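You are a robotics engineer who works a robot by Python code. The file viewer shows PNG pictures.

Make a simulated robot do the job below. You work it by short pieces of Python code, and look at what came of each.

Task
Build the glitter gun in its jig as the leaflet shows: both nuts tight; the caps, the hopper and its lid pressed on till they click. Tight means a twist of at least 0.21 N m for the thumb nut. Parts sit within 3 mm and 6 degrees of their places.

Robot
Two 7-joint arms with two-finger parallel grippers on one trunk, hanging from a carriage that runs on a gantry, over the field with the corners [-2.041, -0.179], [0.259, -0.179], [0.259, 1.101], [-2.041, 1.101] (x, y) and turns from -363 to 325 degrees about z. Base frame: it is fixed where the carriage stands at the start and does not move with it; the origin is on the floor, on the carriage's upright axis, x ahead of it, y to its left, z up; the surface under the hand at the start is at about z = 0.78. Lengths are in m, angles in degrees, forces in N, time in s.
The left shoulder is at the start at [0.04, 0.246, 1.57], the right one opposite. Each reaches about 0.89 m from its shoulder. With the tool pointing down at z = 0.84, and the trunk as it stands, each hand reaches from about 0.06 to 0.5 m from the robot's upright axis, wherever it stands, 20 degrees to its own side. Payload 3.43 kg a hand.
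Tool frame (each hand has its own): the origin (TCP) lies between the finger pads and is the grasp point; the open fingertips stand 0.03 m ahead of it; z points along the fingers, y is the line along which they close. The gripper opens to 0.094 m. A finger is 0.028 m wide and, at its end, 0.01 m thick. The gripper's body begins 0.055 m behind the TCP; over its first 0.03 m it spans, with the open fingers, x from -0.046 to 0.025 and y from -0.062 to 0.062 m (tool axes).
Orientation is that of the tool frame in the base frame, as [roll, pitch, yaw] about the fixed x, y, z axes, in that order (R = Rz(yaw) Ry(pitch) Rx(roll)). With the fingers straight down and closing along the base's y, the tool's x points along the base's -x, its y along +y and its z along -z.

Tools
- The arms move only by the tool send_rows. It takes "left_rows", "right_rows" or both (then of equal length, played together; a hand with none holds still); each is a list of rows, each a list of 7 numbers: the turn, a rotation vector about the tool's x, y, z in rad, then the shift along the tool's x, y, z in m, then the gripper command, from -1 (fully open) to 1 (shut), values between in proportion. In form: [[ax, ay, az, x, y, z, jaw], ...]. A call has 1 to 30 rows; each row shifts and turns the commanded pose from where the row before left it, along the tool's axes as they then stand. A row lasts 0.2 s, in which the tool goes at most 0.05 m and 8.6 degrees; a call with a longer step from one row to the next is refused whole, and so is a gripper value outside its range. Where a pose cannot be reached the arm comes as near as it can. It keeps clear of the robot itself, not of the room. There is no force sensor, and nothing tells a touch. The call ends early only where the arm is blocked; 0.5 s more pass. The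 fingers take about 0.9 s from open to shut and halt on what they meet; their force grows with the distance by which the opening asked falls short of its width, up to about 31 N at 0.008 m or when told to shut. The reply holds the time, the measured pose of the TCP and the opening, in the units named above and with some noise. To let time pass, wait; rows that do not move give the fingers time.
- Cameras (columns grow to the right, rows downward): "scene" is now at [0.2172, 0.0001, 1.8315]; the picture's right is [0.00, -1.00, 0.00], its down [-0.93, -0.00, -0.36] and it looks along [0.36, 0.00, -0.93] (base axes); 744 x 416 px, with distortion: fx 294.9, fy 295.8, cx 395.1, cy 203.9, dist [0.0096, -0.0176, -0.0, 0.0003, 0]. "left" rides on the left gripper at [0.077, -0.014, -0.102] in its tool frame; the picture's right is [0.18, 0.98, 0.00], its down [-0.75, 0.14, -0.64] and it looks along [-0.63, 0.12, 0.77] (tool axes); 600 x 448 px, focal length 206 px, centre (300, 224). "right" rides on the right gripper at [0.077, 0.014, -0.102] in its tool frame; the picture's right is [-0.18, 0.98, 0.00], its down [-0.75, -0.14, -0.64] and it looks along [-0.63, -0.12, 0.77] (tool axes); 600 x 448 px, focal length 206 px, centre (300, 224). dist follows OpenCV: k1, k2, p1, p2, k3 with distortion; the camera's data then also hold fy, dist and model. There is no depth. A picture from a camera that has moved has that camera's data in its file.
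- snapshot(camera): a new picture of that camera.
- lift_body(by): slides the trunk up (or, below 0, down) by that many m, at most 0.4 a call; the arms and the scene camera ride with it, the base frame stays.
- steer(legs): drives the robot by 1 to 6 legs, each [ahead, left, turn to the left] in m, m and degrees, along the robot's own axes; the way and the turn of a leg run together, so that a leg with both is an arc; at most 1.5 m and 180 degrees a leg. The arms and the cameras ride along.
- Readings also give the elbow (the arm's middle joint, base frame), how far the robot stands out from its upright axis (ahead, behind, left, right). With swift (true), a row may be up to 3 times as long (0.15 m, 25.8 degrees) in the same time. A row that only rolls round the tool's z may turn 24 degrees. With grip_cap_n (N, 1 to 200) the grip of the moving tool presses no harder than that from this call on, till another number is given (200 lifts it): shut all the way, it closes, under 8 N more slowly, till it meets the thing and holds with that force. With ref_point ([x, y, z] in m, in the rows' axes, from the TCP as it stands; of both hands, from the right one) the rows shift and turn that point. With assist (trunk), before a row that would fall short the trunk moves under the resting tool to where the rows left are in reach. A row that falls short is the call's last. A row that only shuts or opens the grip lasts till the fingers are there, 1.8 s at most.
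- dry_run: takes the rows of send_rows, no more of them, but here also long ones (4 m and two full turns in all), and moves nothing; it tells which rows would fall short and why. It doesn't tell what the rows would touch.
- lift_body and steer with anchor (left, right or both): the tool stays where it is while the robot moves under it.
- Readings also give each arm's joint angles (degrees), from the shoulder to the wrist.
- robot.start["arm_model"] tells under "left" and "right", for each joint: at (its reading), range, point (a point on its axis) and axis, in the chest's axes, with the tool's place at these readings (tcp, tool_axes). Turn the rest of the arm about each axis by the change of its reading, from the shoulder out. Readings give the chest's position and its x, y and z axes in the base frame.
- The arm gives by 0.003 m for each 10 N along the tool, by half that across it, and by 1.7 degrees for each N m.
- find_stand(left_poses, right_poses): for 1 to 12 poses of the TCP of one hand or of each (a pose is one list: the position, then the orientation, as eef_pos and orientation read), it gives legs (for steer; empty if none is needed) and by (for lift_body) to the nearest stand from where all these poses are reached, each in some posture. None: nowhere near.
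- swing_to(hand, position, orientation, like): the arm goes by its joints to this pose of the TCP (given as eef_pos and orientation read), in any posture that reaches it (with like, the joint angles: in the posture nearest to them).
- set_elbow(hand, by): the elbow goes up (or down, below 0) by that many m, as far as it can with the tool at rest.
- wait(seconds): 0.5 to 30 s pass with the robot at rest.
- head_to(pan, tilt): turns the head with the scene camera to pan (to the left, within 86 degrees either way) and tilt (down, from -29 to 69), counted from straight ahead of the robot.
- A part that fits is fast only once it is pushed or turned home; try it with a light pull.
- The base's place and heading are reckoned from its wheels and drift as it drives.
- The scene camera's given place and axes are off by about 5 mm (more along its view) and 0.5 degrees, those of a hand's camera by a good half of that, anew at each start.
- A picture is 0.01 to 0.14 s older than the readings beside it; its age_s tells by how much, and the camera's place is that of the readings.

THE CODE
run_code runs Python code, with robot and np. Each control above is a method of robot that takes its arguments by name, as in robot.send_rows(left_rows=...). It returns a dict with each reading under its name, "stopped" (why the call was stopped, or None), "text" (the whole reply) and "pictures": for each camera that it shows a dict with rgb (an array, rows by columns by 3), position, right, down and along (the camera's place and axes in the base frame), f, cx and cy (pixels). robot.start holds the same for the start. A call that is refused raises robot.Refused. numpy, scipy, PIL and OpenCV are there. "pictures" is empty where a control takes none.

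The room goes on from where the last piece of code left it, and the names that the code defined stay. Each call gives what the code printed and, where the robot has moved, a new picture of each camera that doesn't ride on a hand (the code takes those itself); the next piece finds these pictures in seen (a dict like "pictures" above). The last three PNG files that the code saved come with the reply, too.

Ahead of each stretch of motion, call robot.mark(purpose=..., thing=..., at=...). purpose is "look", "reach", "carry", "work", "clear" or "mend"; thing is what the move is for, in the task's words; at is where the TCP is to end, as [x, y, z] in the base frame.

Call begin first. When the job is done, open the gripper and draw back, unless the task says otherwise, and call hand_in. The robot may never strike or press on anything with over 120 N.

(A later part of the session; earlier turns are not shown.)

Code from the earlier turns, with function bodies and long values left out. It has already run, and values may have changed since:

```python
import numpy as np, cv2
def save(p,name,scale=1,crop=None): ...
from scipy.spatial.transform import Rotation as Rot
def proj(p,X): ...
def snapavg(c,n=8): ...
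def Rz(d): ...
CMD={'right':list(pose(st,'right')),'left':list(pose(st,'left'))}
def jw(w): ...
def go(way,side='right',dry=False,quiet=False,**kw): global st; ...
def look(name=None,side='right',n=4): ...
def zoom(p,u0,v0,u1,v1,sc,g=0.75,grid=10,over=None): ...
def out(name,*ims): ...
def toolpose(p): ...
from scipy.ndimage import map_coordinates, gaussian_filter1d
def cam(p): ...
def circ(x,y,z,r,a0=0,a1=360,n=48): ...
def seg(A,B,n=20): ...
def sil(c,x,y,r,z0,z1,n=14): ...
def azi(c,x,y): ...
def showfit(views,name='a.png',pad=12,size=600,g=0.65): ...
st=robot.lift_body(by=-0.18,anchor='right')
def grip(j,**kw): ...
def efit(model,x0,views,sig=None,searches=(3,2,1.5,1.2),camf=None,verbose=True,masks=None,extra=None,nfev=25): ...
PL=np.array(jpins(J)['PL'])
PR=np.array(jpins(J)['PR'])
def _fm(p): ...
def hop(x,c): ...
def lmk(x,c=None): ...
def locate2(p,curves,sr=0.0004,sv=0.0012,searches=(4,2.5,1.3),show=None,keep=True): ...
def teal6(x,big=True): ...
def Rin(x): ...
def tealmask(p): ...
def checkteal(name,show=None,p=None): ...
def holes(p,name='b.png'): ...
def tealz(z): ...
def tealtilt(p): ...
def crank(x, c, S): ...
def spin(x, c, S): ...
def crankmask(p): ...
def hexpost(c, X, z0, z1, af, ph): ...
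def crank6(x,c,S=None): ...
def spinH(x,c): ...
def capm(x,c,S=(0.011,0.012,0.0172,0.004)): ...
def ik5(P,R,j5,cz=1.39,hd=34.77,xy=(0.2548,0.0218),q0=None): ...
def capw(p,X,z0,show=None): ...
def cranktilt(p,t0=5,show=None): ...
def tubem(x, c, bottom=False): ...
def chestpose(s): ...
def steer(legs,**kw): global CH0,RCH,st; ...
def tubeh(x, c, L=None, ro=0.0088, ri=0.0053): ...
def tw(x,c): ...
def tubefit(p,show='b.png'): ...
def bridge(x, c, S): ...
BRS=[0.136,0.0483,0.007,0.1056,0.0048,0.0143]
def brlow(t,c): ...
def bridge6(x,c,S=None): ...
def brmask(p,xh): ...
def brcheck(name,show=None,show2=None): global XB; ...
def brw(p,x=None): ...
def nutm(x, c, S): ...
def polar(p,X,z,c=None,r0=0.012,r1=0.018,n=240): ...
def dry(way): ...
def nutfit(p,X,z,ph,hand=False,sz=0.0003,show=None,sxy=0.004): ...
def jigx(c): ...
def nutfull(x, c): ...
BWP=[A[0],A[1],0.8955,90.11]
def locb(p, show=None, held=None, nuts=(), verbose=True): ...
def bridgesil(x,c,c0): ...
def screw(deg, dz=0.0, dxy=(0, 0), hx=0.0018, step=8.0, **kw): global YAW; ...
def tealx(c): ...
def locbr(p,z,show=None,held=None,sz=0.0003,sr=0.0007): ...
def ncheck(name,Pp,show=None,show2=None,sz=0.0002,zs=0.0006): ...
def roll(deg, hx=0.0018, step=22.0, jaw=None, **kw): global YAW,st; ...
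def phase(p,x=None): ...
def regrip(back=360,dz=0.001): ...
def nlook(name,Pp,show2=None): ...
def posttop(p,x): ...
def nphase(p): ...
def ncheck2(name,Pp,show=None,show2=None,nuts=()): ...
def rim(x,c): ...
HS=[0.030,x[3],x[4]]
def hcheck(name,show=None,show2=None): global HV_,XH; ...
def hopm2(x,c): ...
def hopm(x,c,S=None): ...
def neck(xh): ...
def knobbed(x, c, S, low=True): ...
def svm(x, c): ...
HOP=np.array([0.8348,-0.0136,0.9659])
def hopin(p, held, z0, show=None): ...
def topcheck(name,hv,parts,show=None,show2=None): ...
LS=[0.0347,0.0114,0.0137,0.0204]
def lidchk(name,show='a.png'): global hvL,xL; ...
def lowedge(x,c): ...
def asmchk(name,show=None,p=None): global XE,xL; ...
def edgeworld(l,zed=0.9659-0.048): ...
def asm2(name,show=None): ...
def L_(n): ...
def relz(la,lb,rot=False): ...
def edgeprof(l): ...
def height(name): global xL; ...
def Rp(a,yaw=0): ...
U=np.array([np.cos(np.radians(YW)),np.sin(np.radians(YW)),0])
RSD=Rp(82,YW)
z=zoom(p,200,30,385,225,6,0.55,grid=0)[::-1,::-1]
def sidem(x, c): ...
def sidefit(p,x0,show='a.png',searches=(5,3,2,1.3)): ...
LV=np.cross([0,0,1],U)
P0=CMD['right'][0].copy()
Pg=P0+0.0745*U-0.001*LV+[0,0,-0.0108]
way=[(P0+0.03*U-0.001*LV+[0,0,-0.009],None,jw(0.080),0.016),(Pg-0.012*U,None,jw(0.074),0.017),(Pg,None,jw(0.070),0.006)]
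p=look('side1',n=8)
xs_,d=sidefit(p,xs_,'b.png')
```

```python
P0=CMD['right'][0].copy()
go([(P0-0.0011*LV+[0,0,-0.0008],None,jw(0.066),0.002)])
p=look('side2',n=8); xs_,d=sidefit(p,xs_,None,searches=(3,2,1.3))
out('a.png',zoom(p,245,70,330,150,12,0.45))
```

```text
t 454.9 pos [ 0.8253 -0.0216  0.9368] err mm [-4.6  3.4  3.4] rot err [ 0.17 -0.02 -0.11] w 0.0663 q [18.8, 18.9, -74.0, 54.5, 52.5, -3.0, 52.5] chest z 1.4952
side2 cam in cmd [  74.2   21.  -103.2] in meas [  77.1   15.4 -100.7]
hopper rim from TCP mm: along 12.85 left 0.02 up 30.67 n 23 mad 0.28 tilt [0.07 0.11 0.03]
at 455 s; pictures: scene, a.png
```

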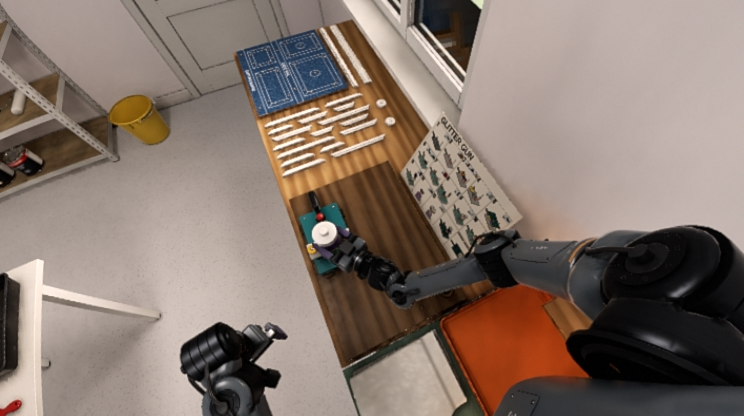

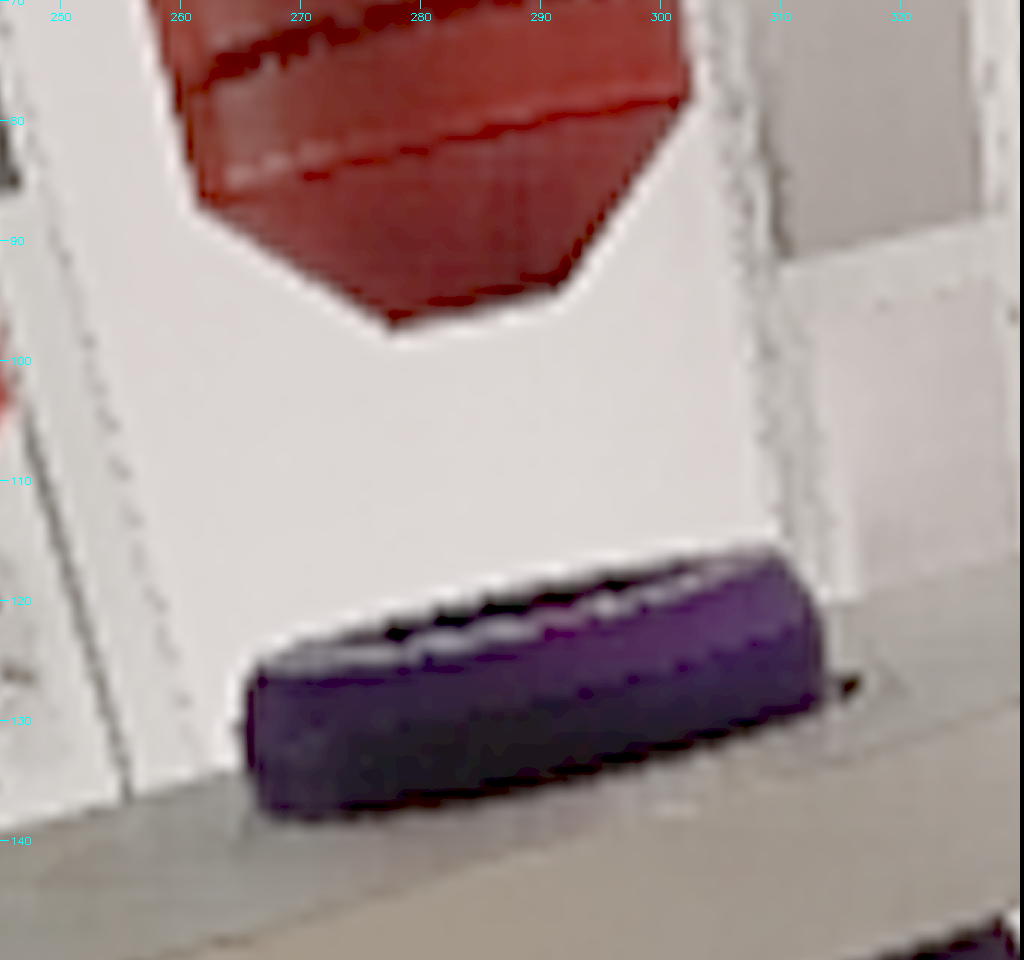

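```python
def neckgauge(p,v0=None):
    g=p['rgb'].astype(float).mean(2); T_=[];B_=[]
    row=g[108:150,255:325]
    # centre column of the spout
    dark=(row<70); cols=np.flatnonzero(dark[:28].sum(0)>=4)+255
    cols=cols[(cols>258)&(cols<320)]; uc=(cols.min()+cols.max())/2
    for du in range(-12,13):
        v=np.arange(104,144,0.05); s=map_coordinates(g,[v,np.full_like(v,uc+du)],order=3); d=gaussian_filter1d(s,10,order=1)
        i1=np.flatnonzero((s<110)&(v>107))[0]; i1=i1-20+np.argmin(d[i1-20:i1+20])
        ok=(v>v[i1]+6.5)&(v<v[i1]+18); i2=np.argmax(np.where(ok,d,-9)); T_.append(v[i1]); B_.append(v[i2])
    T_=np.array(T_);B_=np.array(B_)
    print('   spout: centre u',uc,'end v',round(T_.mean(),2),'hole edge v',round(B_.mean(),2),'length px',round((B_-T_).mean(),2)); return T_.mean(),B_.mean()
neckgauge(L_('side1')); g0=neckgauge(L_('side2'))
robot.mark(purpose='work',thing='hopper (light pull)',at=[float(v) for v in np.array([0.8349,-0.0139,0.940])-0.012*U])
grip(1.0,grip_cap_n=2.5)
p=look('side3',n=8); g1=neckgauge(p)
go([(CMD['right'][0]+[0,0,0.004],None,1.0,0.001)])
p=look('side4',n=8); g2=neckgauge(p)
out('a.png',*[zoom(L_(n),245,80,330,160,6,0.45) for n in('side2','side3','side4')])
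```

```text
spout: centre u 286.5 end v 117.65 hole edge v 135.02 length px 17.38
   spout: centre u 290.0 end v 118.04 hole edge v 135.61 length px 17.57
t 457.4 pos [ 0.8248 -0.0219  0.937 ] err mm [-5.1  3.1  3.6] rot err [-0.04  0.32 -0.21] w 0.061 q [18.7, 19.3, -73.9, 55.5, 52.2, -3.6, 52.2] chest z 1.4952
side3 cam in cmd [  75.    19.8 -105. ] in meas [  78.8   14.1 -101.3]
   spout: centre u 290.0 end v 117.75 hole edge v 134.68 length px 16.93
t 458.5 pos [ 0.8236 -0.0215  0.9413] err mm [-6.3  3.5  3.9] rot err [-0.04  0.55 -0.02] w 0.061 q [18.7, 20.1, -73.9, 57.0, 52.0, -4.2, 51.8] chest z 1.4952
side4 cam in cmd [  73.3   21.3 -103.8] in meas [ 77.5  14.9 -99. ]
   spout: centre u 289.0 end v 117.25 hole edge v 126.91 length px 9.66
at 459 s; pictures: scene, a.png
```

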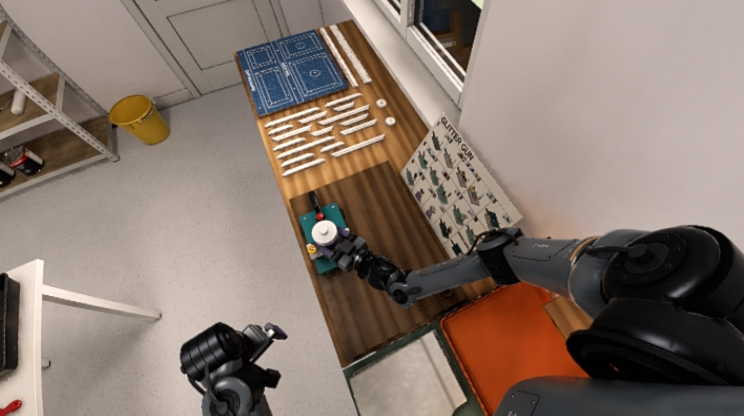

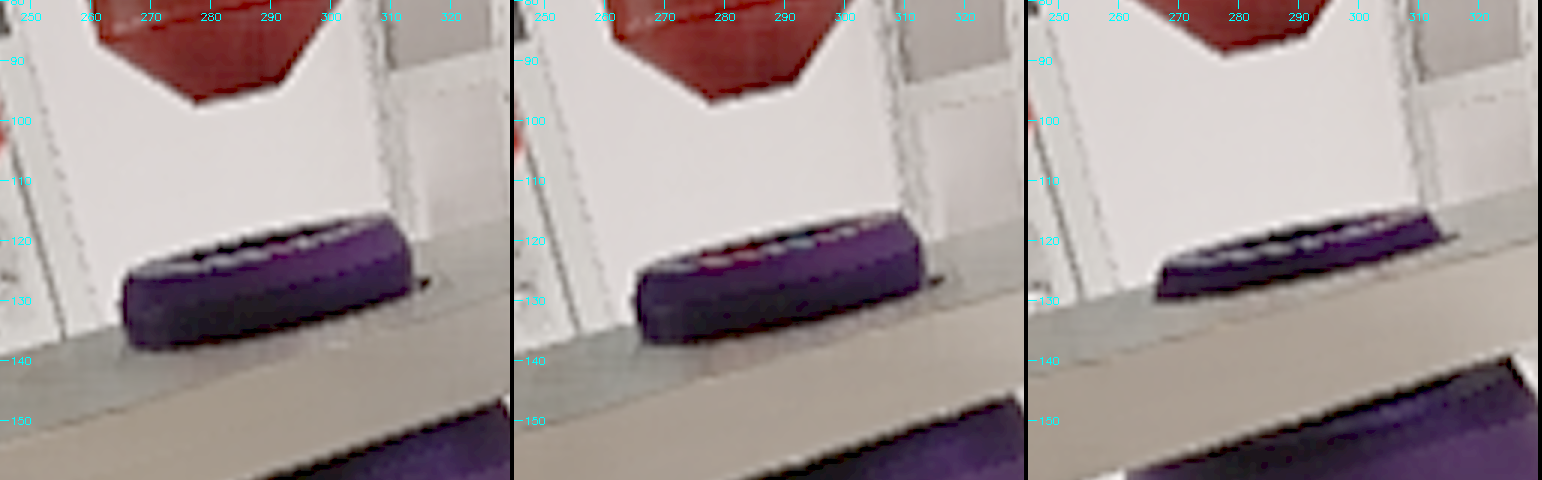

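```python
robot.mark(purpose='mend',thing='hopper',at=[float(v) for v in np.array([0.8349,-0.0139,0.936])-0.012*U])
PH=L_('side3')['cmd'][0].copy(); print(PH)
way=[(PH+[0,0,0.006],None,1.0,0.002),(PH+[0,0,0.016],None,1.0,0.004),(PH+[0,0,0.036],None,1.0,0.01),(PH+[0,0,0.017],None,1.0,0.007)]
dry(way); go(way,grip_cap_n=200)
p=look('side5',n=8); save(p,'a.png',2)
out('b.png',*[zoom(L_(n),235,50,345,175,6,0.45) for n in('side3','side5')])
```

```text
[ 0.82985673 -0.02496865  0.9334    ]
9 every row is in reach
t 460.7 pos [ 0.8238 -0.0203  0.9536] err mm [-6.1  4.7  3.2] rot err [0.05 0.49 0.28] w 0.0596 q [19.1, 22.0, -75.0, 60.8, 52.4, -6.4, 51.0] chest z 1.4961
side5 cam in cmd [  74.4   21.2 -105.4] in meas [  77.9   14.3 -101.5]
at 461 s; pictures: scene, a.png, b.png
```

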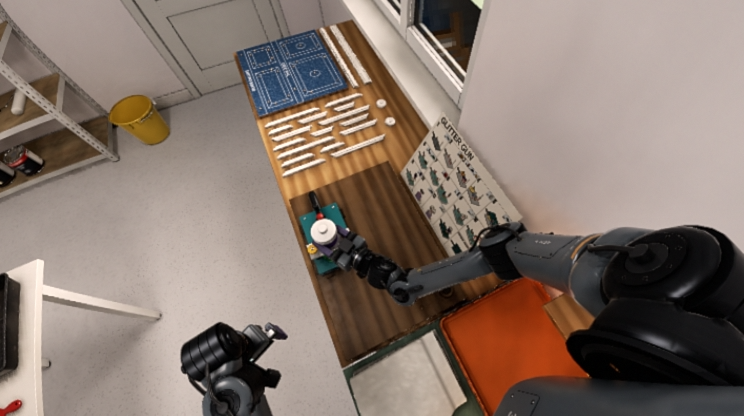

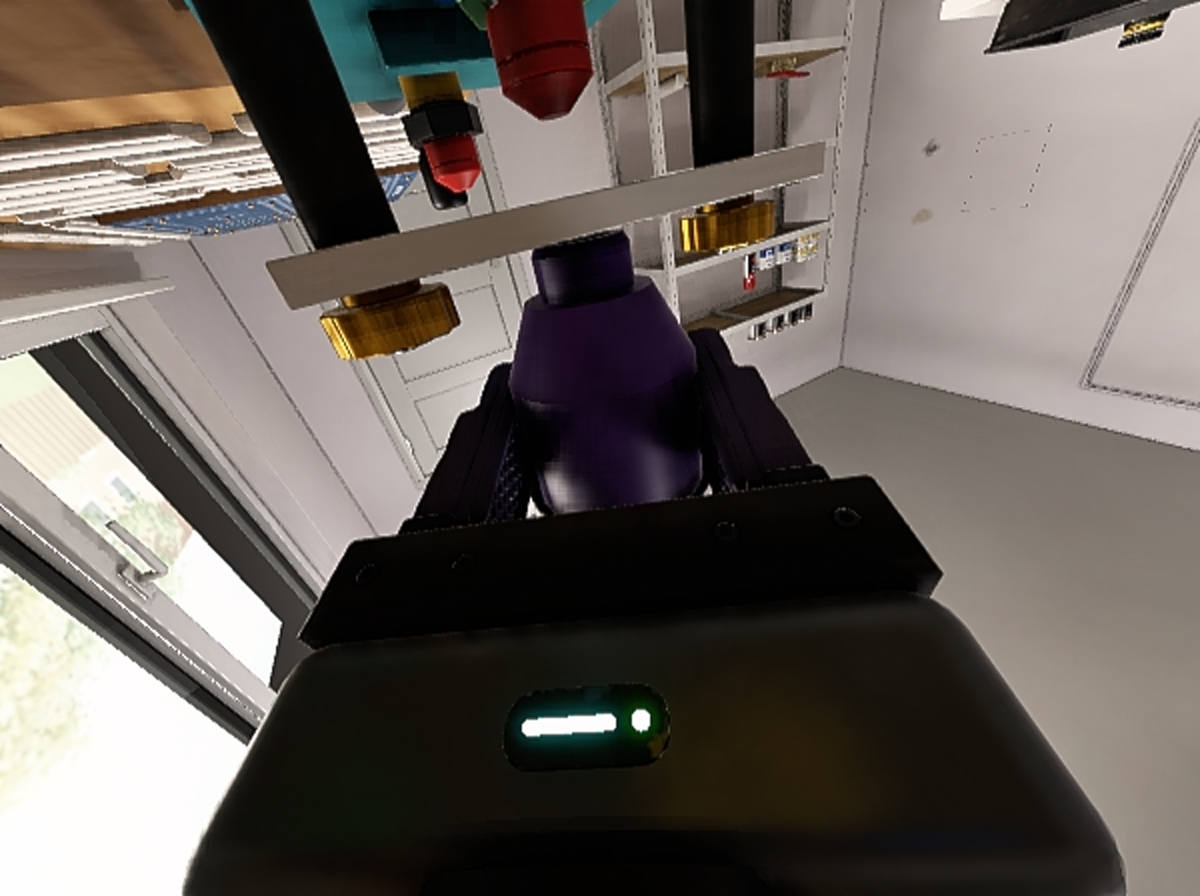

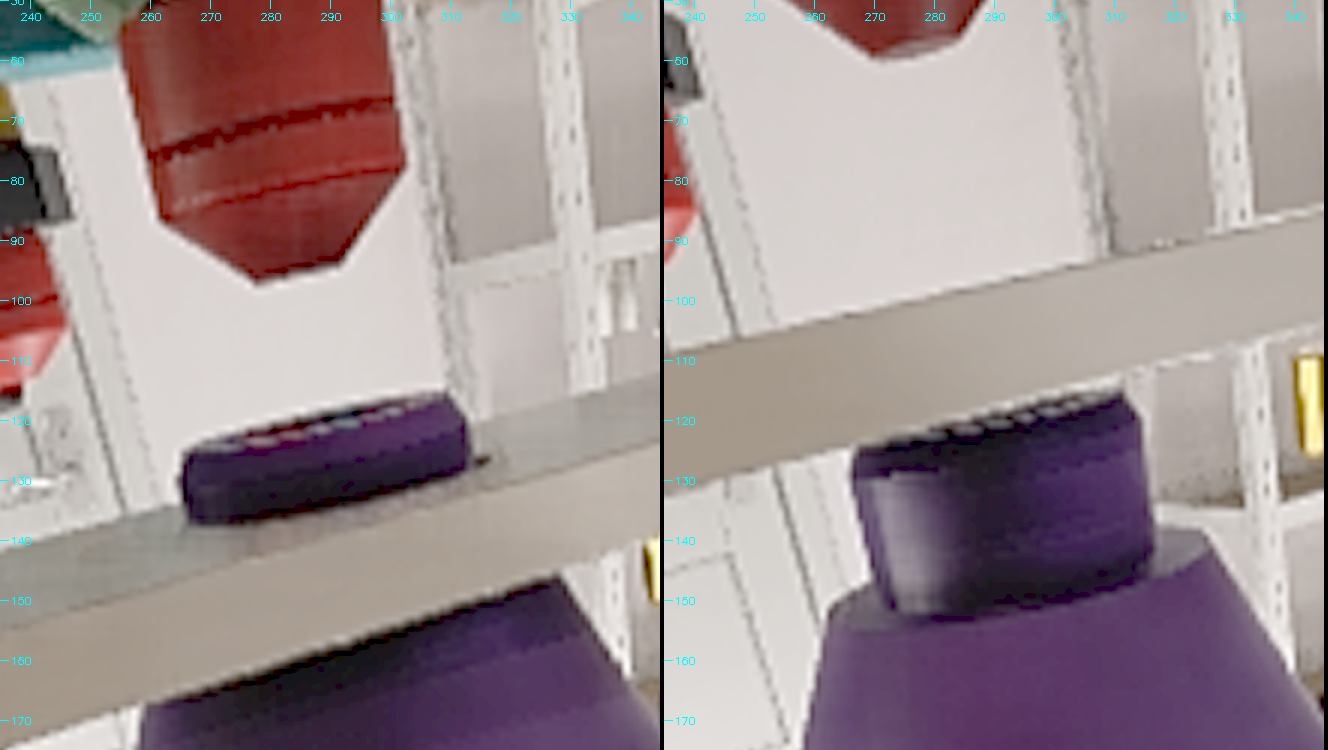

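```python
print(BWP,BRS)
def jigside(x,c,rt):
    o=[]
    for Pp in(PL,PR): o+=sil(c,Pp[0]+x[0],Pp[1]+x[1],rt,0.848+x[2],0.884+x[2],20)
    Rb=Rz(BWP[3]-90-0.28); b=np.array([BWP[0]-0.0004+x[0],BWP[1]-0.0012+x[1],0.8958+x[2]]); hw=BRS[1]/2
    for z in(0,-BRS[2]): o.append(seg(b+Rb@[-hw,-0.06,z],b+Rb@[-hw,0.06,z],40))
    return o
def hopside(x,c,S):
    # x: shoulder centre, tilt along U and to the left (deg) ; S: neck radius, shoulder radius, neck length
    R_=Rot.from_rotvec(np.radians(x[3]*LV-x[4]*U)).as_matrix(); o=np.array(x[:3]); a=azi(c,o[0],o[1])
    k=sil(c,o[0],o[1],S[0],o[2]-S[2]+0.003,o[2]-0.003,10)+[circ(*o,S[1],a-70,a+70,30),circ(o[0],o[1],o[2]+0.0221,HS[0],a-60,a+60,30)]
    s0=sil(c,o[0],o[1],S[1],o[2],o[2],1); s1=sil(c,o[0],o[1],HS[0],o[2]+0.0221,o[2]+0.0221,1)
    k+=[seg(u[0]*.9+v[0]*.1,u[0]*.3+v[0]*.7,12) for u,v in zip(s0,s1)]
    return [(q-o)@R_.T+o for q in k]
x=efit(lambda x,c:jigside(x[:3],c,x[3]),[0.002,0,0.001,0.008],[p],masks=[_fm(p)],searches=(6,4,2,1.3),sig=[.004,.004,.004,.002]); JS=x.copy(); showfit([p],'a.png',size=1000,g=0.55)
h=efit(lambda x,c:hopside(x[:5],c,[x[5],x[6],0.0136]),[0.8345+JS[0],-0.014+JS[1],0.9125+JS[2],0,0,0.0135,0.0205],[p],masks=[_fm(p)],searches=(6,4,2,1.3),sig=[.002,.002,.003,1,1,.0004,.002]); showfit([p],'b.png',size=800,g=0.45)
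print('shoulder - hole mm',np.round((h[:3]-JS[:3]-[0.83435,-0.01395,0.8958])*1e3,2))
```

```text
[np.float64(0.8347727706275239), np.float64(-0.0127402218650624), 0.8955, 90.11] [0.136, 0.0483, 0.007, 0.1056, 0.0048, 0.0143]
fit [-0.0003 -0.001   0.0006  0.0088] n 127 / 160 mad px 0.31
fit [ 0.8345 -0.014   0.9122 -0.0753 -0.9939  0.0139  0.0191] n 70 / 104 mad px 0.15
shoulder - hole mm [ 0.45  0.89 15.83]
at 461 s; pictures: a.png, b.png
```

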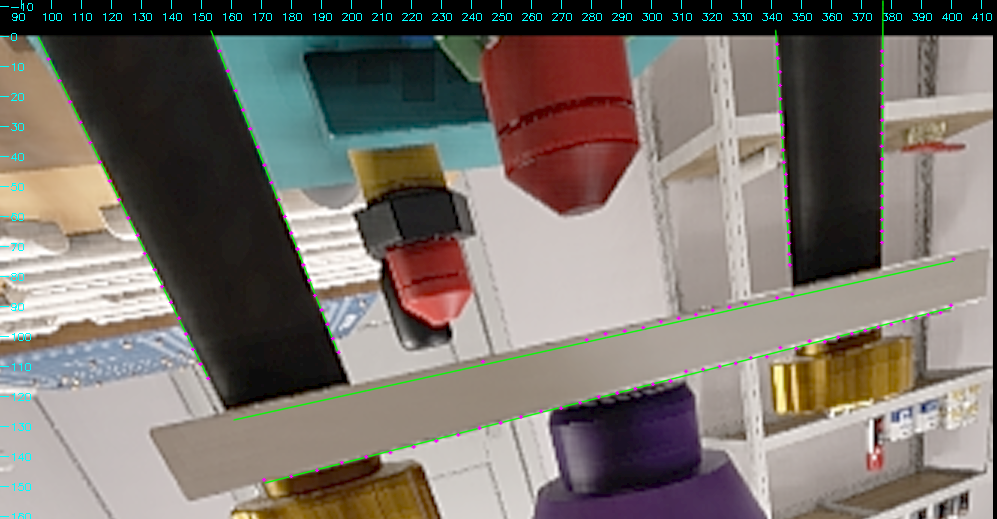

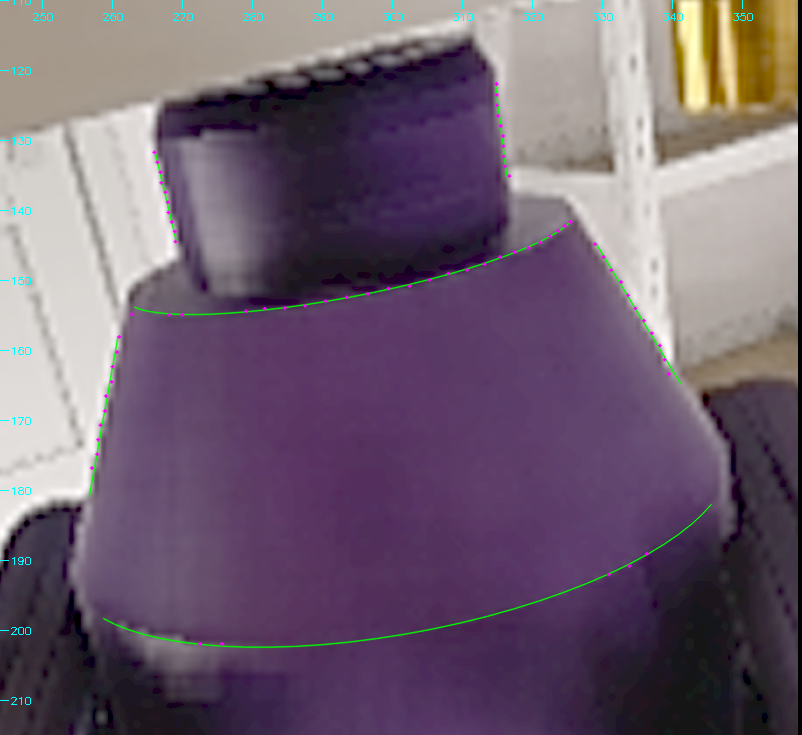

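```python
P0=CMD['right'][0].copy()
go([(P0+[-0.0002,-0.0006,-0.0015],None,None,0.0015),(P0+[-0.0002,-0.0006,-0.0135],None,None,0.0025)])
def sidechk(name,show=None):
    global JS
    p=look(name,n=8)
    P_=toolpose(p)[0]; e0=P_-(p['cmd'][0]+[-0.0052,0.0037,0.0030])
    JS=efit(lambda x,c:jigside(x[:3],c,0.0088),e0+[0,-0.0005,0.0005],[p],masks=[_fm(p)],searches=(5,3,2,1.3),sig=[.004,.004,.004],verbose=False)
    if show: showfit([p],show,size=1000,g=0.55)
    T_=P_-JS; print('   tool true',np.round(T_*1e3,2),'-cmd',np.round((T_-p['cmd'][0])*1e3,2),'n',efit.n,'mad',round(efit.mad,2),'w',p['w'],'tilt',np.round(np.degrees(Rot.from_matrix(toolpose(p)[1]@RSD.T).as_rotvec()),2))
    try: neckgauge(p)
    except Exception as e: print('   no gauge')
    return p
p=sidechk('side6')
out('a.png',*[zoom(L_(n),245,80,330,160,6,0.45) for n in('side2','side6')])
for n in('side2','side3','side5'):
    l=L_(n); P_=toolpose(l)[0]; J_=efit(lambda x,c:jigside(x[:3],c,0.0088),P_-(l['cmd'][0]+[-0.0052,0.0037,0.0030]),[l],masks=[_fm(l)],searches=(5,3,2,1.3),sig=[.004,.004,.004],verbose=False); print(n,np.round((P_-J_)*1e3,2))
```

```text
t 462.6 pos [ 0.8232 -0.0217  0.9409] err mm [-6.5  3.9  4. ] rot err [ 0.02  0.58 -0.02] w 0.0596 q [18.9, 19.9, -74.4, 56.3, 52.3, -4.1, 52.4] chest z 1.4961
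side6 cam in cmd [  74.3   21.3 -104.9] in meas [  78.7   14.4 -100. ]
   tool true [824.59 -20.39 940.05] -cmd [-5.07  5.18  3.15] n 146 mad 0.35 w 0.0596 tilt [0.12 0.48 0.03]
   spout: centre u 289.0 end v 117.25 hole edge v 126.11 length px 8.87
side2 [825.14 -19.3  936.04]
side3 [824.64 -19.74 936.28]
side5 [824.56 -19.8  952.81]
at 463 s; pictures: scene, a.png
```

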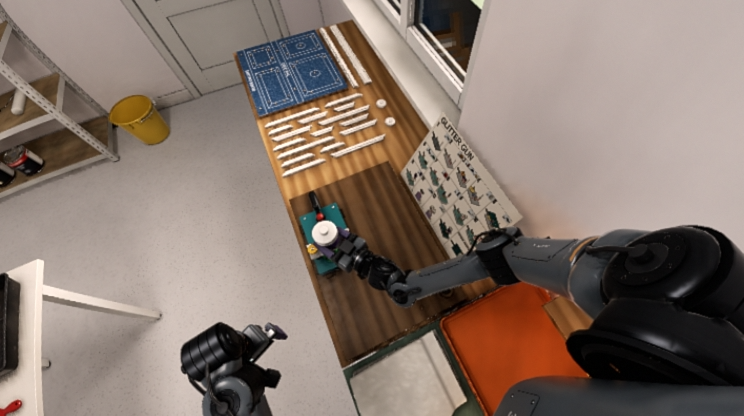

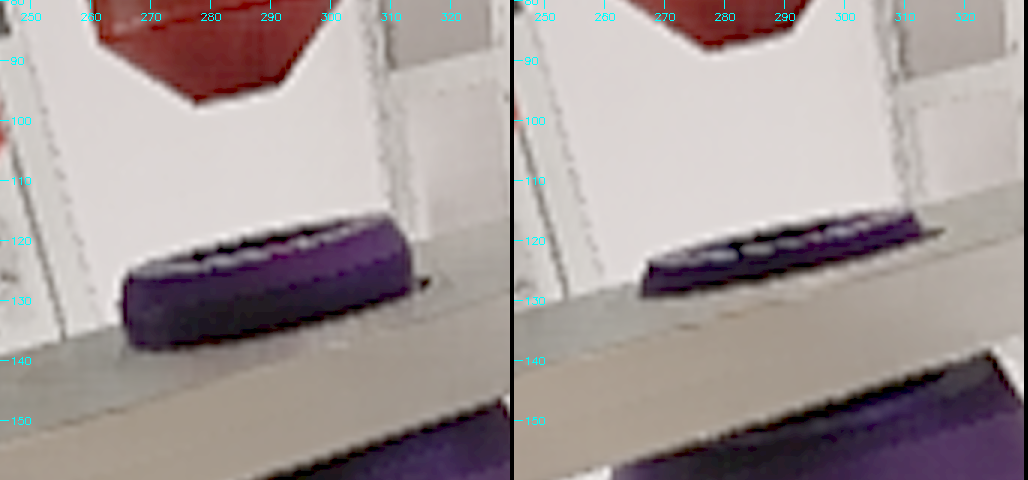

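```python
robot.mark(purpose='work',thing='hopper',at=[0.8246,-0.0203,0.936])
P0=CMD['right'][0].copy()
go([(P0+[0,0,-0.0072],None,None,0.0015)])
p=sidechk('side7')
out('a.png',*[zoom(L_(n),245,80,330,160,6,0.45) for n in('side2','side7')])
```

```text
t 463.7 pos [ 0.8246 -0.0217  0.9377] err mm [-5.1  3.9  8. ] rot err [-0.2   0.   -0.09] w 0.0598 q [18.8, 18.9, -74.3, 54.7, 52.6, -3.3, 52.3] chest z 1.4963
side7 cam in cmd [  70.7   21.2 -104.1] in meas [  78.4   15.3 -100.4]
   tool true [824.01 -19.31 932.08] -cmd [-5.65  6.26  2.38] n 99 mad 0.29 w 0.0598 tilt [-0.23  0.07  0.01]
   spout: centre u 291.0 end v 117.24 hole edge v 134.09 length px 16.84
at 464 s; pictures: scene, a.png
```

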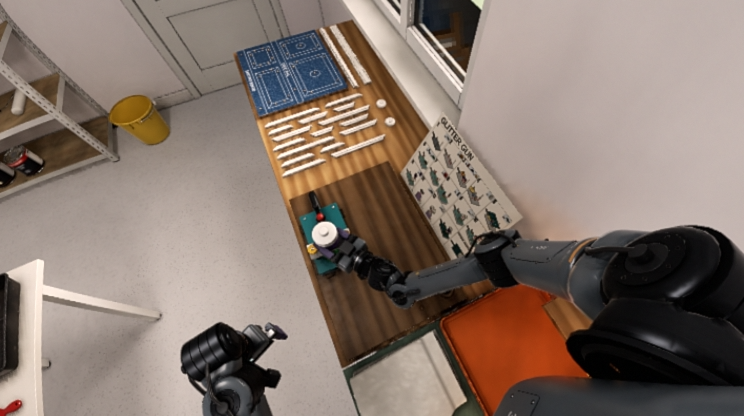

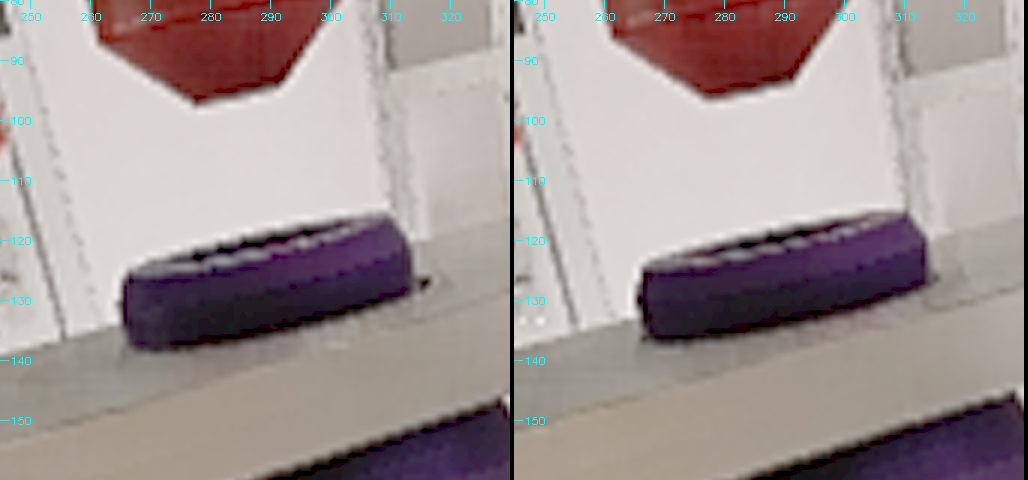

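```python
def sidechk(name,show=None,p=None):
    global JS
    p=p or look(name,n=8)
    P_=toolpose(p)[0]
    JS=efit(lambda x,c:jigside(x[:3],c,0.0088),[-0.0003,-0.001,0.0006],[p],masks=[_fm(p)],searches=(5,3,2,1.3),sig=[.004,.004,.004],verbose=False)
    if show: showfit([p],show,size=1000,g=0.55)
    T_=P_-JS; print('   tool true',np.round(T_*1e3,2),'-cmd',np.round((T_-p['cmd'][0])*1e3,2),'n',efit.n,'mad',round(efit.mad,2),'w',p['w'],'tilt',np.round(np.degrees(Rot.from_matrix(toolpose(p)[1]@RSD.T).as_rotvec()),2))
    try: neckgauge(p)
    except Exception as e: print('   no gauge')
    return p
for n in('side2','side3','side6','side7'): sidechk('',p=L_(n))
P0=CMD['right'][0].copy()
go([(P0+[0,0,-0.0025],None,None,0.0013)])
p=sidechk('side8')
out('a.png',*[zoom(L_(n),245,80,330,160,6,0.45) for n in('side2','side7','side8')])
```

```text
tool true [825.14 -19.3  936.04] -cmd [-4.71  5.67  2.64] n 155 mad 0.4 w 0.0663 tilt [0.07 0.11 0.03]
   spout: centre u 290.0 end v 118.04 hole edge v 135.61 length px 17.57
   tool true [824.64 -19.74 936.28] -cmd [-5.22  5.23  2.88] n 152 mad 0.43 w 0.061 tilt [0.02 0.51 0.  ]
   spout: centre u 290.0 end v 117.75 hole edge v 134.68 length px 16.93
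   tool true [824.59 -20.39 940.05] -cmd [-5.07  5.18  3.15] n 146 mad 0.35 w 0.0596 tilt [0.12 0.48 0.03]
   spout: centre u 289.0 end v 117.25 hole edge v 126.11 length px 8.87
   tool true [824.05 -19.28 936.44] -cmd [-5.61  6.29  6.74] n 151 mad 0.4 w 0.0598 tilt [-0.23  0.07  0.01]
   spout: centre u 291.0 end v 117.24 hole edge v 134.09 length px 16.84
t 464.2 pos [ 0.8247 -0.0216  0.9376] err mm [-5.   4.  10.4] rot err [ 0.05 -0.2   0.  ] w 0.0598 q [18.8, 18.6, -74.2, 54.1, 52.8, -2.9, 52.5] chest z 1.4963
side8 cam in cmd [  68.6   21.4 -103.5] in meas [  78.2   15.5 -100.1]
   tool true [823.87 -19.39 936.44] -cmd [-5.79  6.18  9.24] n 150 mad 0.4 w 0.0598 tilt [ 0.06 -0.19 -0.07]
   spout: centre u 290.0 end v 117.37 hole edge v 134.46 length px 17.1
at 464 s; pictures: scene, a.png
```

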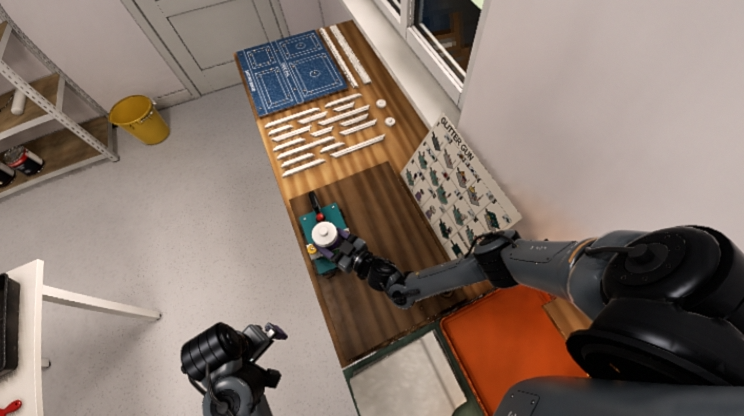

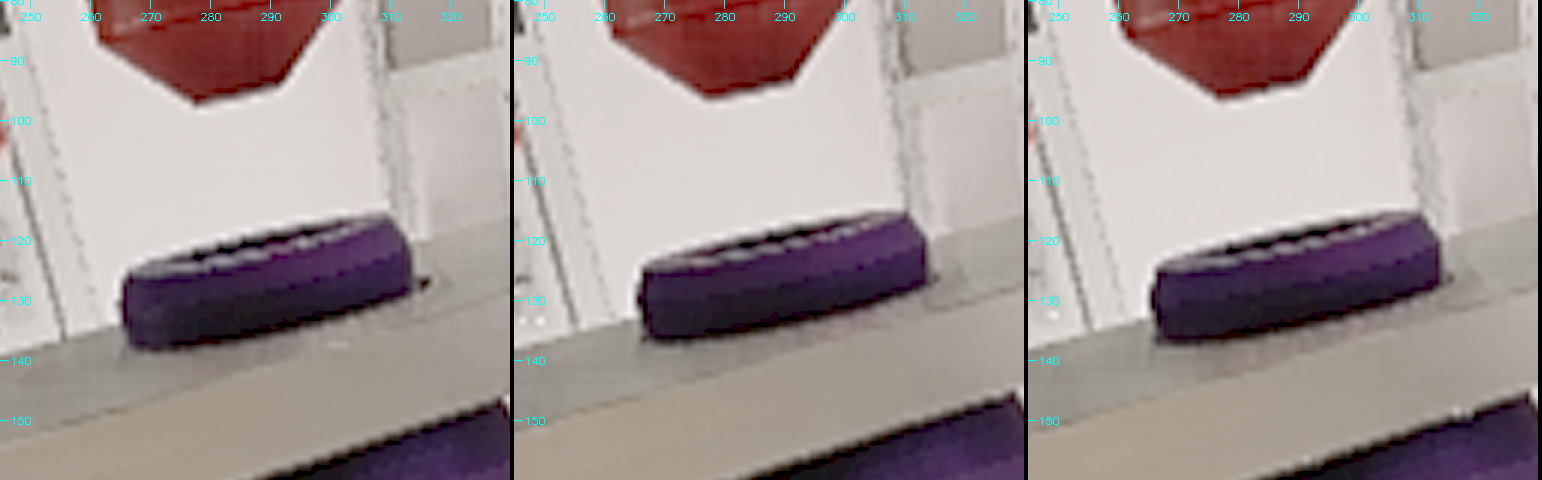

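```python
P0=CMD['right'][0].copy()
go([(P0+[0,0,0.0057],None,None,0.002)])
p=sidechk('side9')
robot.mark(purpose='work',thing='hopper (light pull)',at=[0.8243,-0.0196,0.940])
P0=CMD['right'][0].copy()
go([(P0,None,1.0),(P0,None,1.0),(P0,None,1.0),(P0+[0,0,0.0045],None,1.0,0.0012)],grip_cap_n=2.5)
p=sidechk('side10')
out('a.png',*[zoom(L_(n),245,80,330,160,6,0.45) for n in('side8','side9','side10')])
```

```text
t 465.0 pos [ 0.8247 -0.0216  0.9377] err mm [-5.   4.   4.8] rot err [ 0.06 -0.19  0.  ] w 0.0598 q [18.7, 18.9, -74.1, 54.6, 52.7, -3.0, 52.4] chest z 1.4958
side9 cam in cmd [  74.    21.4 -102.9] in meas [  78.1   15.6 -100.2]
   tool true [824.03 -19.25 936.33] -cmd [-5.62  6.32  3.43] n 151 mad 0.36 w 0.0598 tilt [ 0.06 -0.14 -0.06]
   spout: centre u 290.0 end v 117.39 hole edge v 134.62 length px 17.23
t 466.7 pos [ 0.8237 -0.0212  0.9401] err mm [-6.   4.4  2.7] rot err [-0.1   0.4  -0.01] w 0.06 q [18.6, 19.7, -74.1, 56.2, 52.3, -3.8, 52.0] chest z 1.496
side10 cam in cmd [  75.7   22.1 -105.2] in meas [  78.7   15.2 -101.3]
   tool true [822.99 -19.94 937.83] -cmd [-6.67  5.63  0.43] n 147 mad 0.34 w 0.06 tilt [-0.02  0.32  0.07]
   spout: centre u 289.0 end v 115.06 hole edge v 131.11 length px 16.05
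at 467 s; pictures: scene, a.png
```

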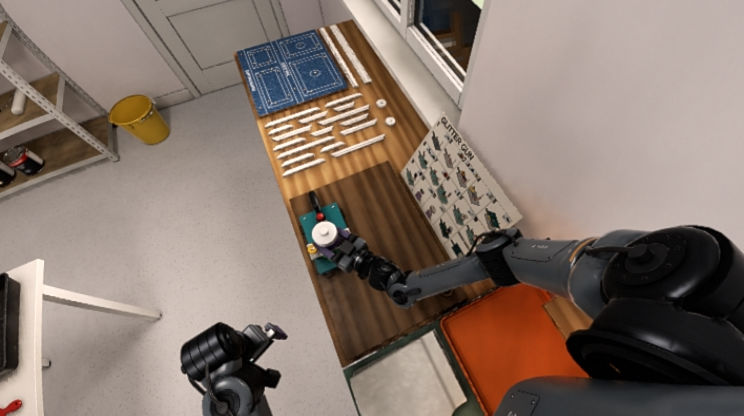

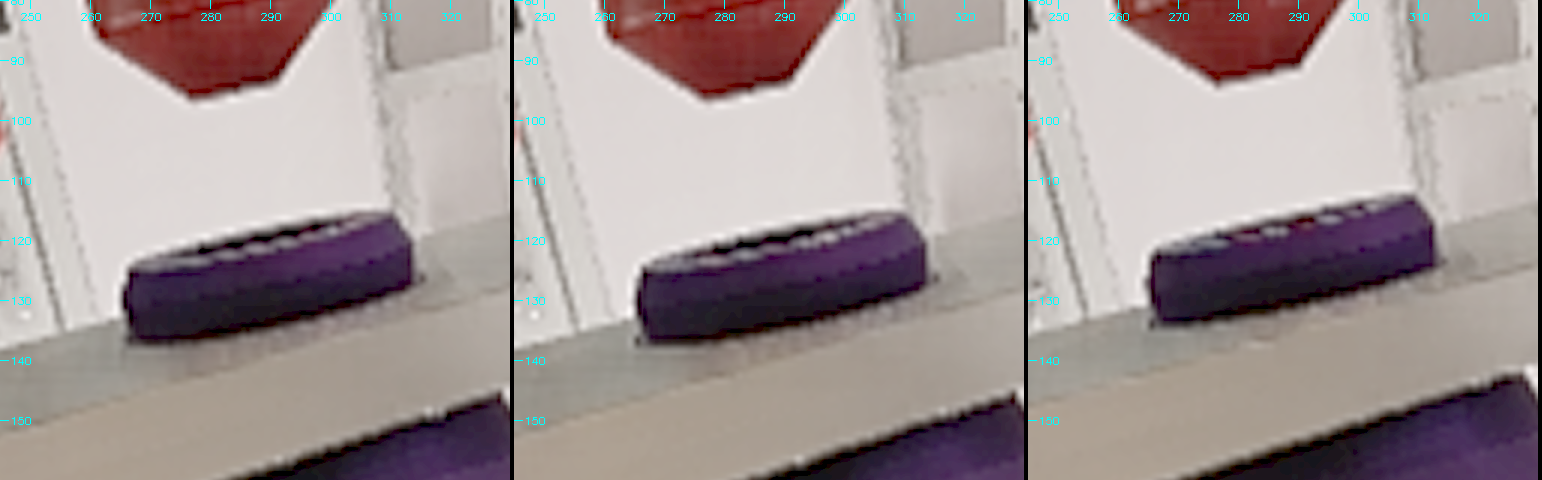

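```python
robot.mark(purpose='clear',thing='hopper',at=[float(v) for v in np.array([0.8349,-0.0139,0.945])-0.10*U])
grip(jw(0.082),grip_cap_n=200)
p=sidechk('side11')
def seat(l):
    # height of the spout's end under the bridge, both in the same picture
    P_=toolpose(l)[0]; J_=efit(lambda x,c:jigside(x[:3],c,0.0088),[-0.0003,-0.001,0.0006],[l],masks=[_fm(l)],searches=(5,3,2,1.3),sig=[.004,.004,.004],verbose=False)
    c=cam(l); X0=np.array([0.8346,-0.0139,0])+J_*[1,1,0]; a=azi(c,X0[0],X0[1]); g=l['rgb'].astype(float).mean(2)
    def outline(z):
        uv=proj(c,circ(X0[0],X0[1],z,0.0122,n=180)); uc=uv[:,0].mean(); us=uc+np.arange(-9,10)
        return us,np.array([uv[np.abs(uv[:,0]-u)<0.9,1].min() for u in us])
    us,vs=outline(0.8822+J_[2]); ob=[]
    for u,v0 in zip(us,vs):
        v=np.arange(v0-5,v0+5,0.05); s=map_coordinates(g,[v,np.full_like(v,u)],order=3); i=np.flatnonzero(s<(s[:20].mean()+25)/2)[0]; ob.append(v[i])
    s_=(outline(0.8832+J_[2])[1]-vs).mean(); return round(float((np.mean(ob)-vs.mean())/s_),2)
print({n:seat(L_(n)) for n in('side1','side2','side3','side7','side8','side9','side10','side11')})
out('a.png',*[zoom(L_(n),245,80,330,160,6,0.45) for n in('side4','side10','side11')])
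```

```text
t 467.6 pos [ 0.8242 -0.0232  0.9417] err mm [-5.5  2.4  4.3] rot err [-0.16  0.48 -0.01] w 0.0821 q [18.7, 20.1, -74.1, 56.7, 52.1, -4.1, 51.9] chest z 1.4961
side11 cam in cmd [  73.3   20.4 -105. ] in meas [  78.    15.5 -100.2]
   tool true [824.84 -21.4  939.82] -cmd [-4.81  4.17  2.42] n 141 mad 0.29 w 0.0821 tilt [-0.12  0.45 -0.  ]
   spout: centre u 291.5 end v 110.37 hole edge v 126.08 length px 15.71
{'side1': -0.15, 'side2': -0.17, 'side3': -0.18, 'side7': -0.06, 'side8': 0.04, 'side9': -0.08, 'side10': 0.05, 'side11': -0.17}
at 468 s; pictures: scene, a.png
```

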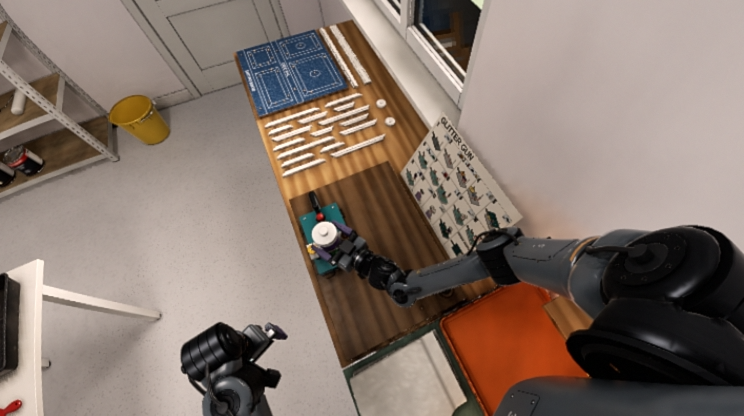

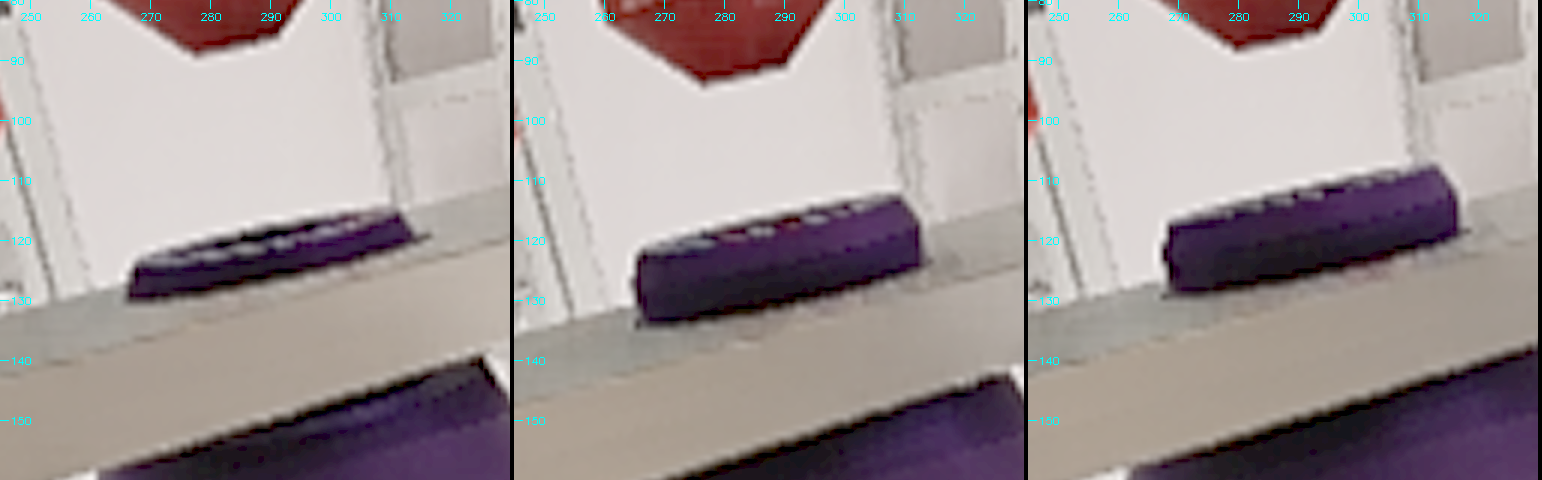

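```python
P0=CMD['right'][0].copy()
way=[(P0-0.02*U,None,jw(0.084),0.02),(P0-0.08*U+[0,0,0.002],None,-1.0,0.03),(P0-0.135*U+[0,0,0.04],None,-1.0,0.035)]
dry(way); go(way)
p=look('final',n=10)
out('a.png',np.ascontiguousarray(zoom(p,190,0,400,210,5,0.55,grid=0)[::-1,::-1]))
sc=snapavg('scene',8); out('b.png',zoom(sc,270,170,400,300,7,0.7,grid=0))
print(st['left_gripper_width'],st['right_gripper_width'],st['left_eef_pos'])
```

```text
6 every row is in reach
t 469.3 pos [ 0.7072 -0.0895  0.9833] err mm [-5.5  3.6  5.9] rot err [-0.19  0.47  0.09] w 0.0939 q [7.5, 34.6, -80.6, 86.6, 66.6, -8.8, 39.0] chest z 1.4959
final cam in cmd [  71.5   22.2 -104.4] in meas [ 77.8  16.4 -99.9]
0.0941 0.0939 [0.6013, 0.202, 1.0341]
at 469 s; pictures: scene, a.png, b.png
```

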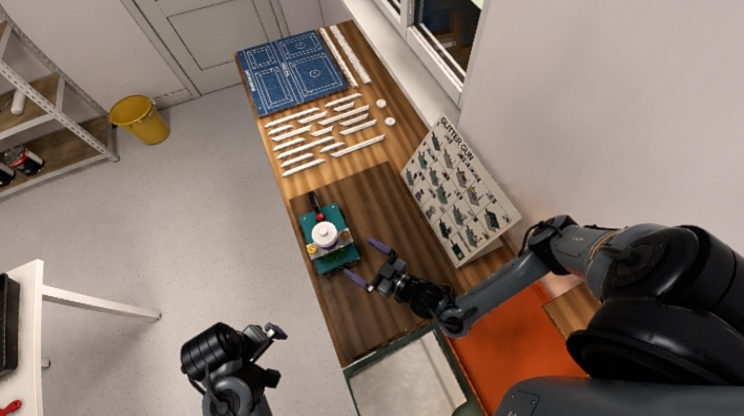

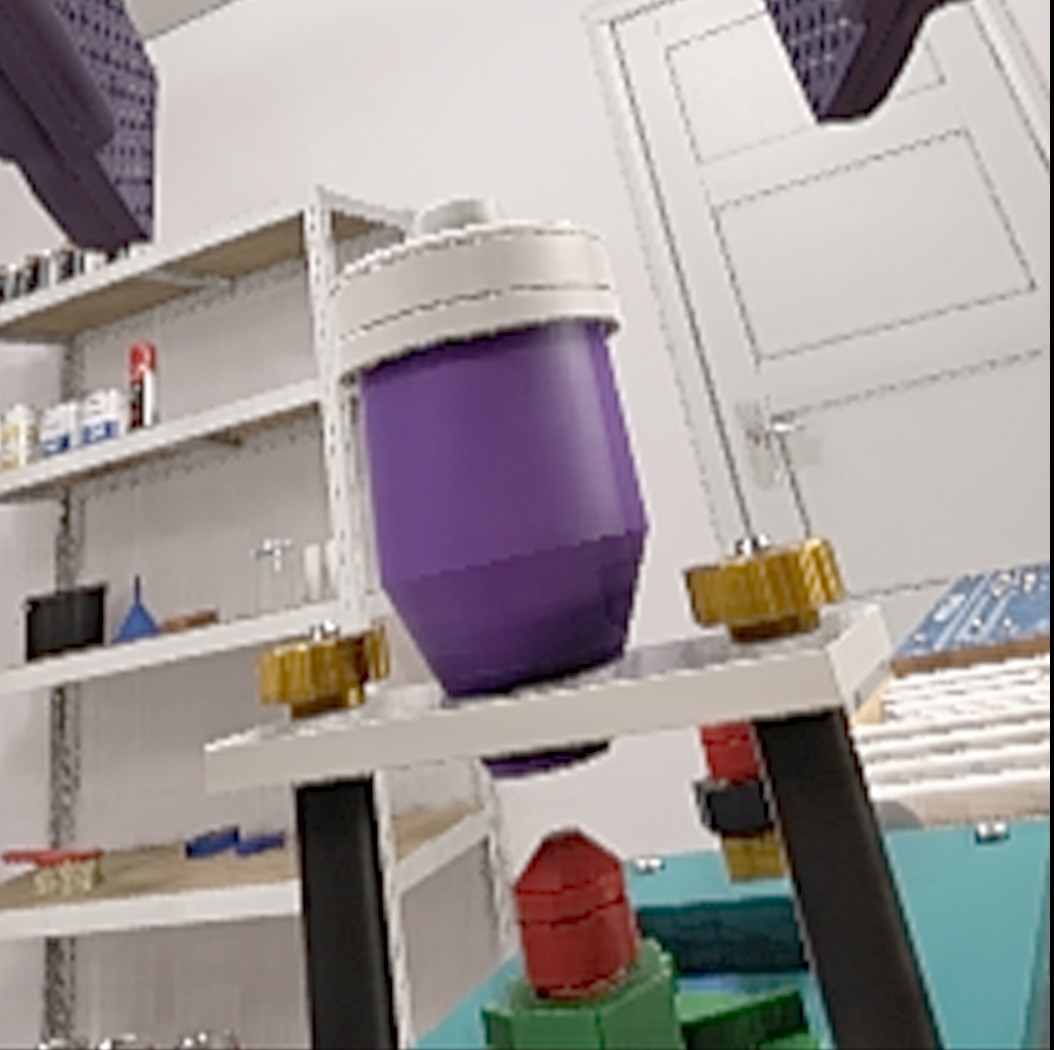

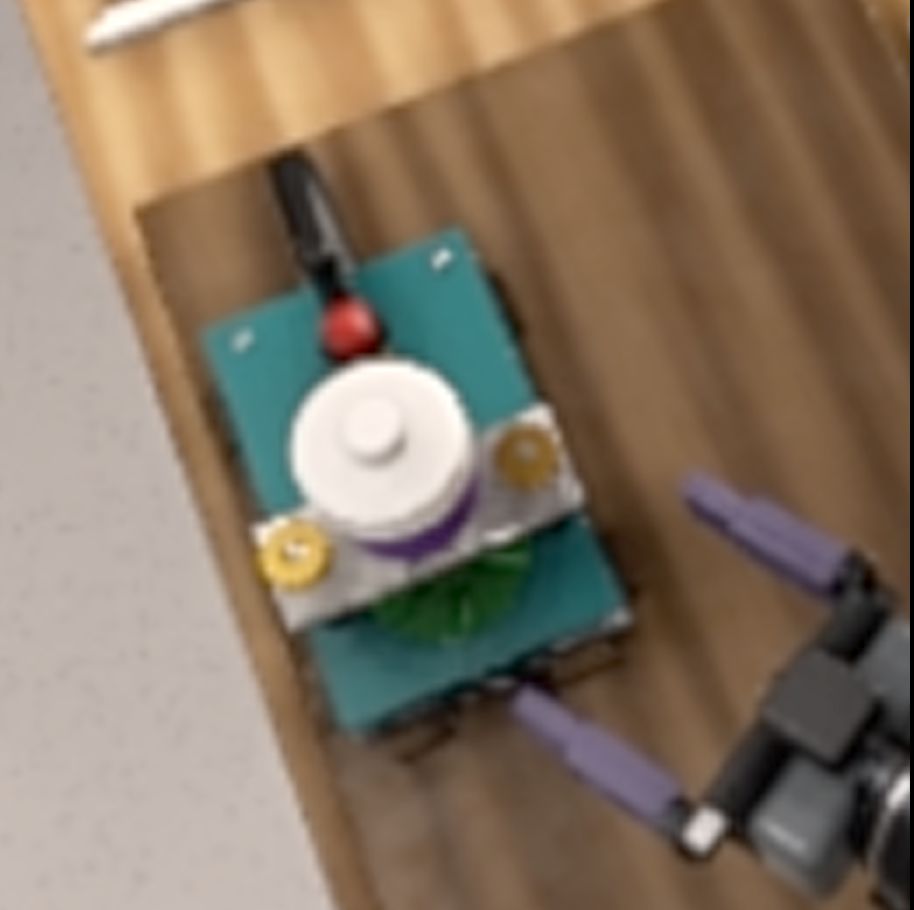

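```python
def sidem2(x,c):
    a=azi(c,x[0],x[1]); z=x[2]; R_=Rot.from_rotvec(np.radians(-x[4]*U)).as_matrix(); o=np.array([x[0],x[1],z-0.07])
    k=sil(c,x[0],x[1],HS[0],z-0.045,z-0.012,24)+[circ(x[0],x[1],z-0.048,HS[0],a-60,a+60,30),circ(x[0],x[1],z-0.006+x[3],LS[0],a-70,a+70,40)]
    return [(q-o)@R_.T+o for q in k]
for n in('side0','final'):
    l=L_(n); x=efit(sidem2,[0.836,-0.0145,0.9665,0,0],[l],masks=[_fm(l)],searches=(5,3,2,1.3),sig=[.004,.004,.004,.003,2],verbose=False)
    print(n,'rim',np.round(x[:3],4),'lid above home mm',round(x[3]*1e3,2),'lean deg',round(x[4],2),'n',efit.n,'mad',round(efit.mad,2))
showfit([l],'a.png',size=700,g=0.55)
```

```text
side0 rim [ 0.8368 -0.0147  0.967 ] lid above home mm -0.39 lean deg -0.01 n 117 mad 0.18
final rim [ 0.8379 -0.0098  0.9663] lid above home mm -0.11 lean deg 0.14 n 115 mad 0.2
at 469 s; pictures: a.png
```

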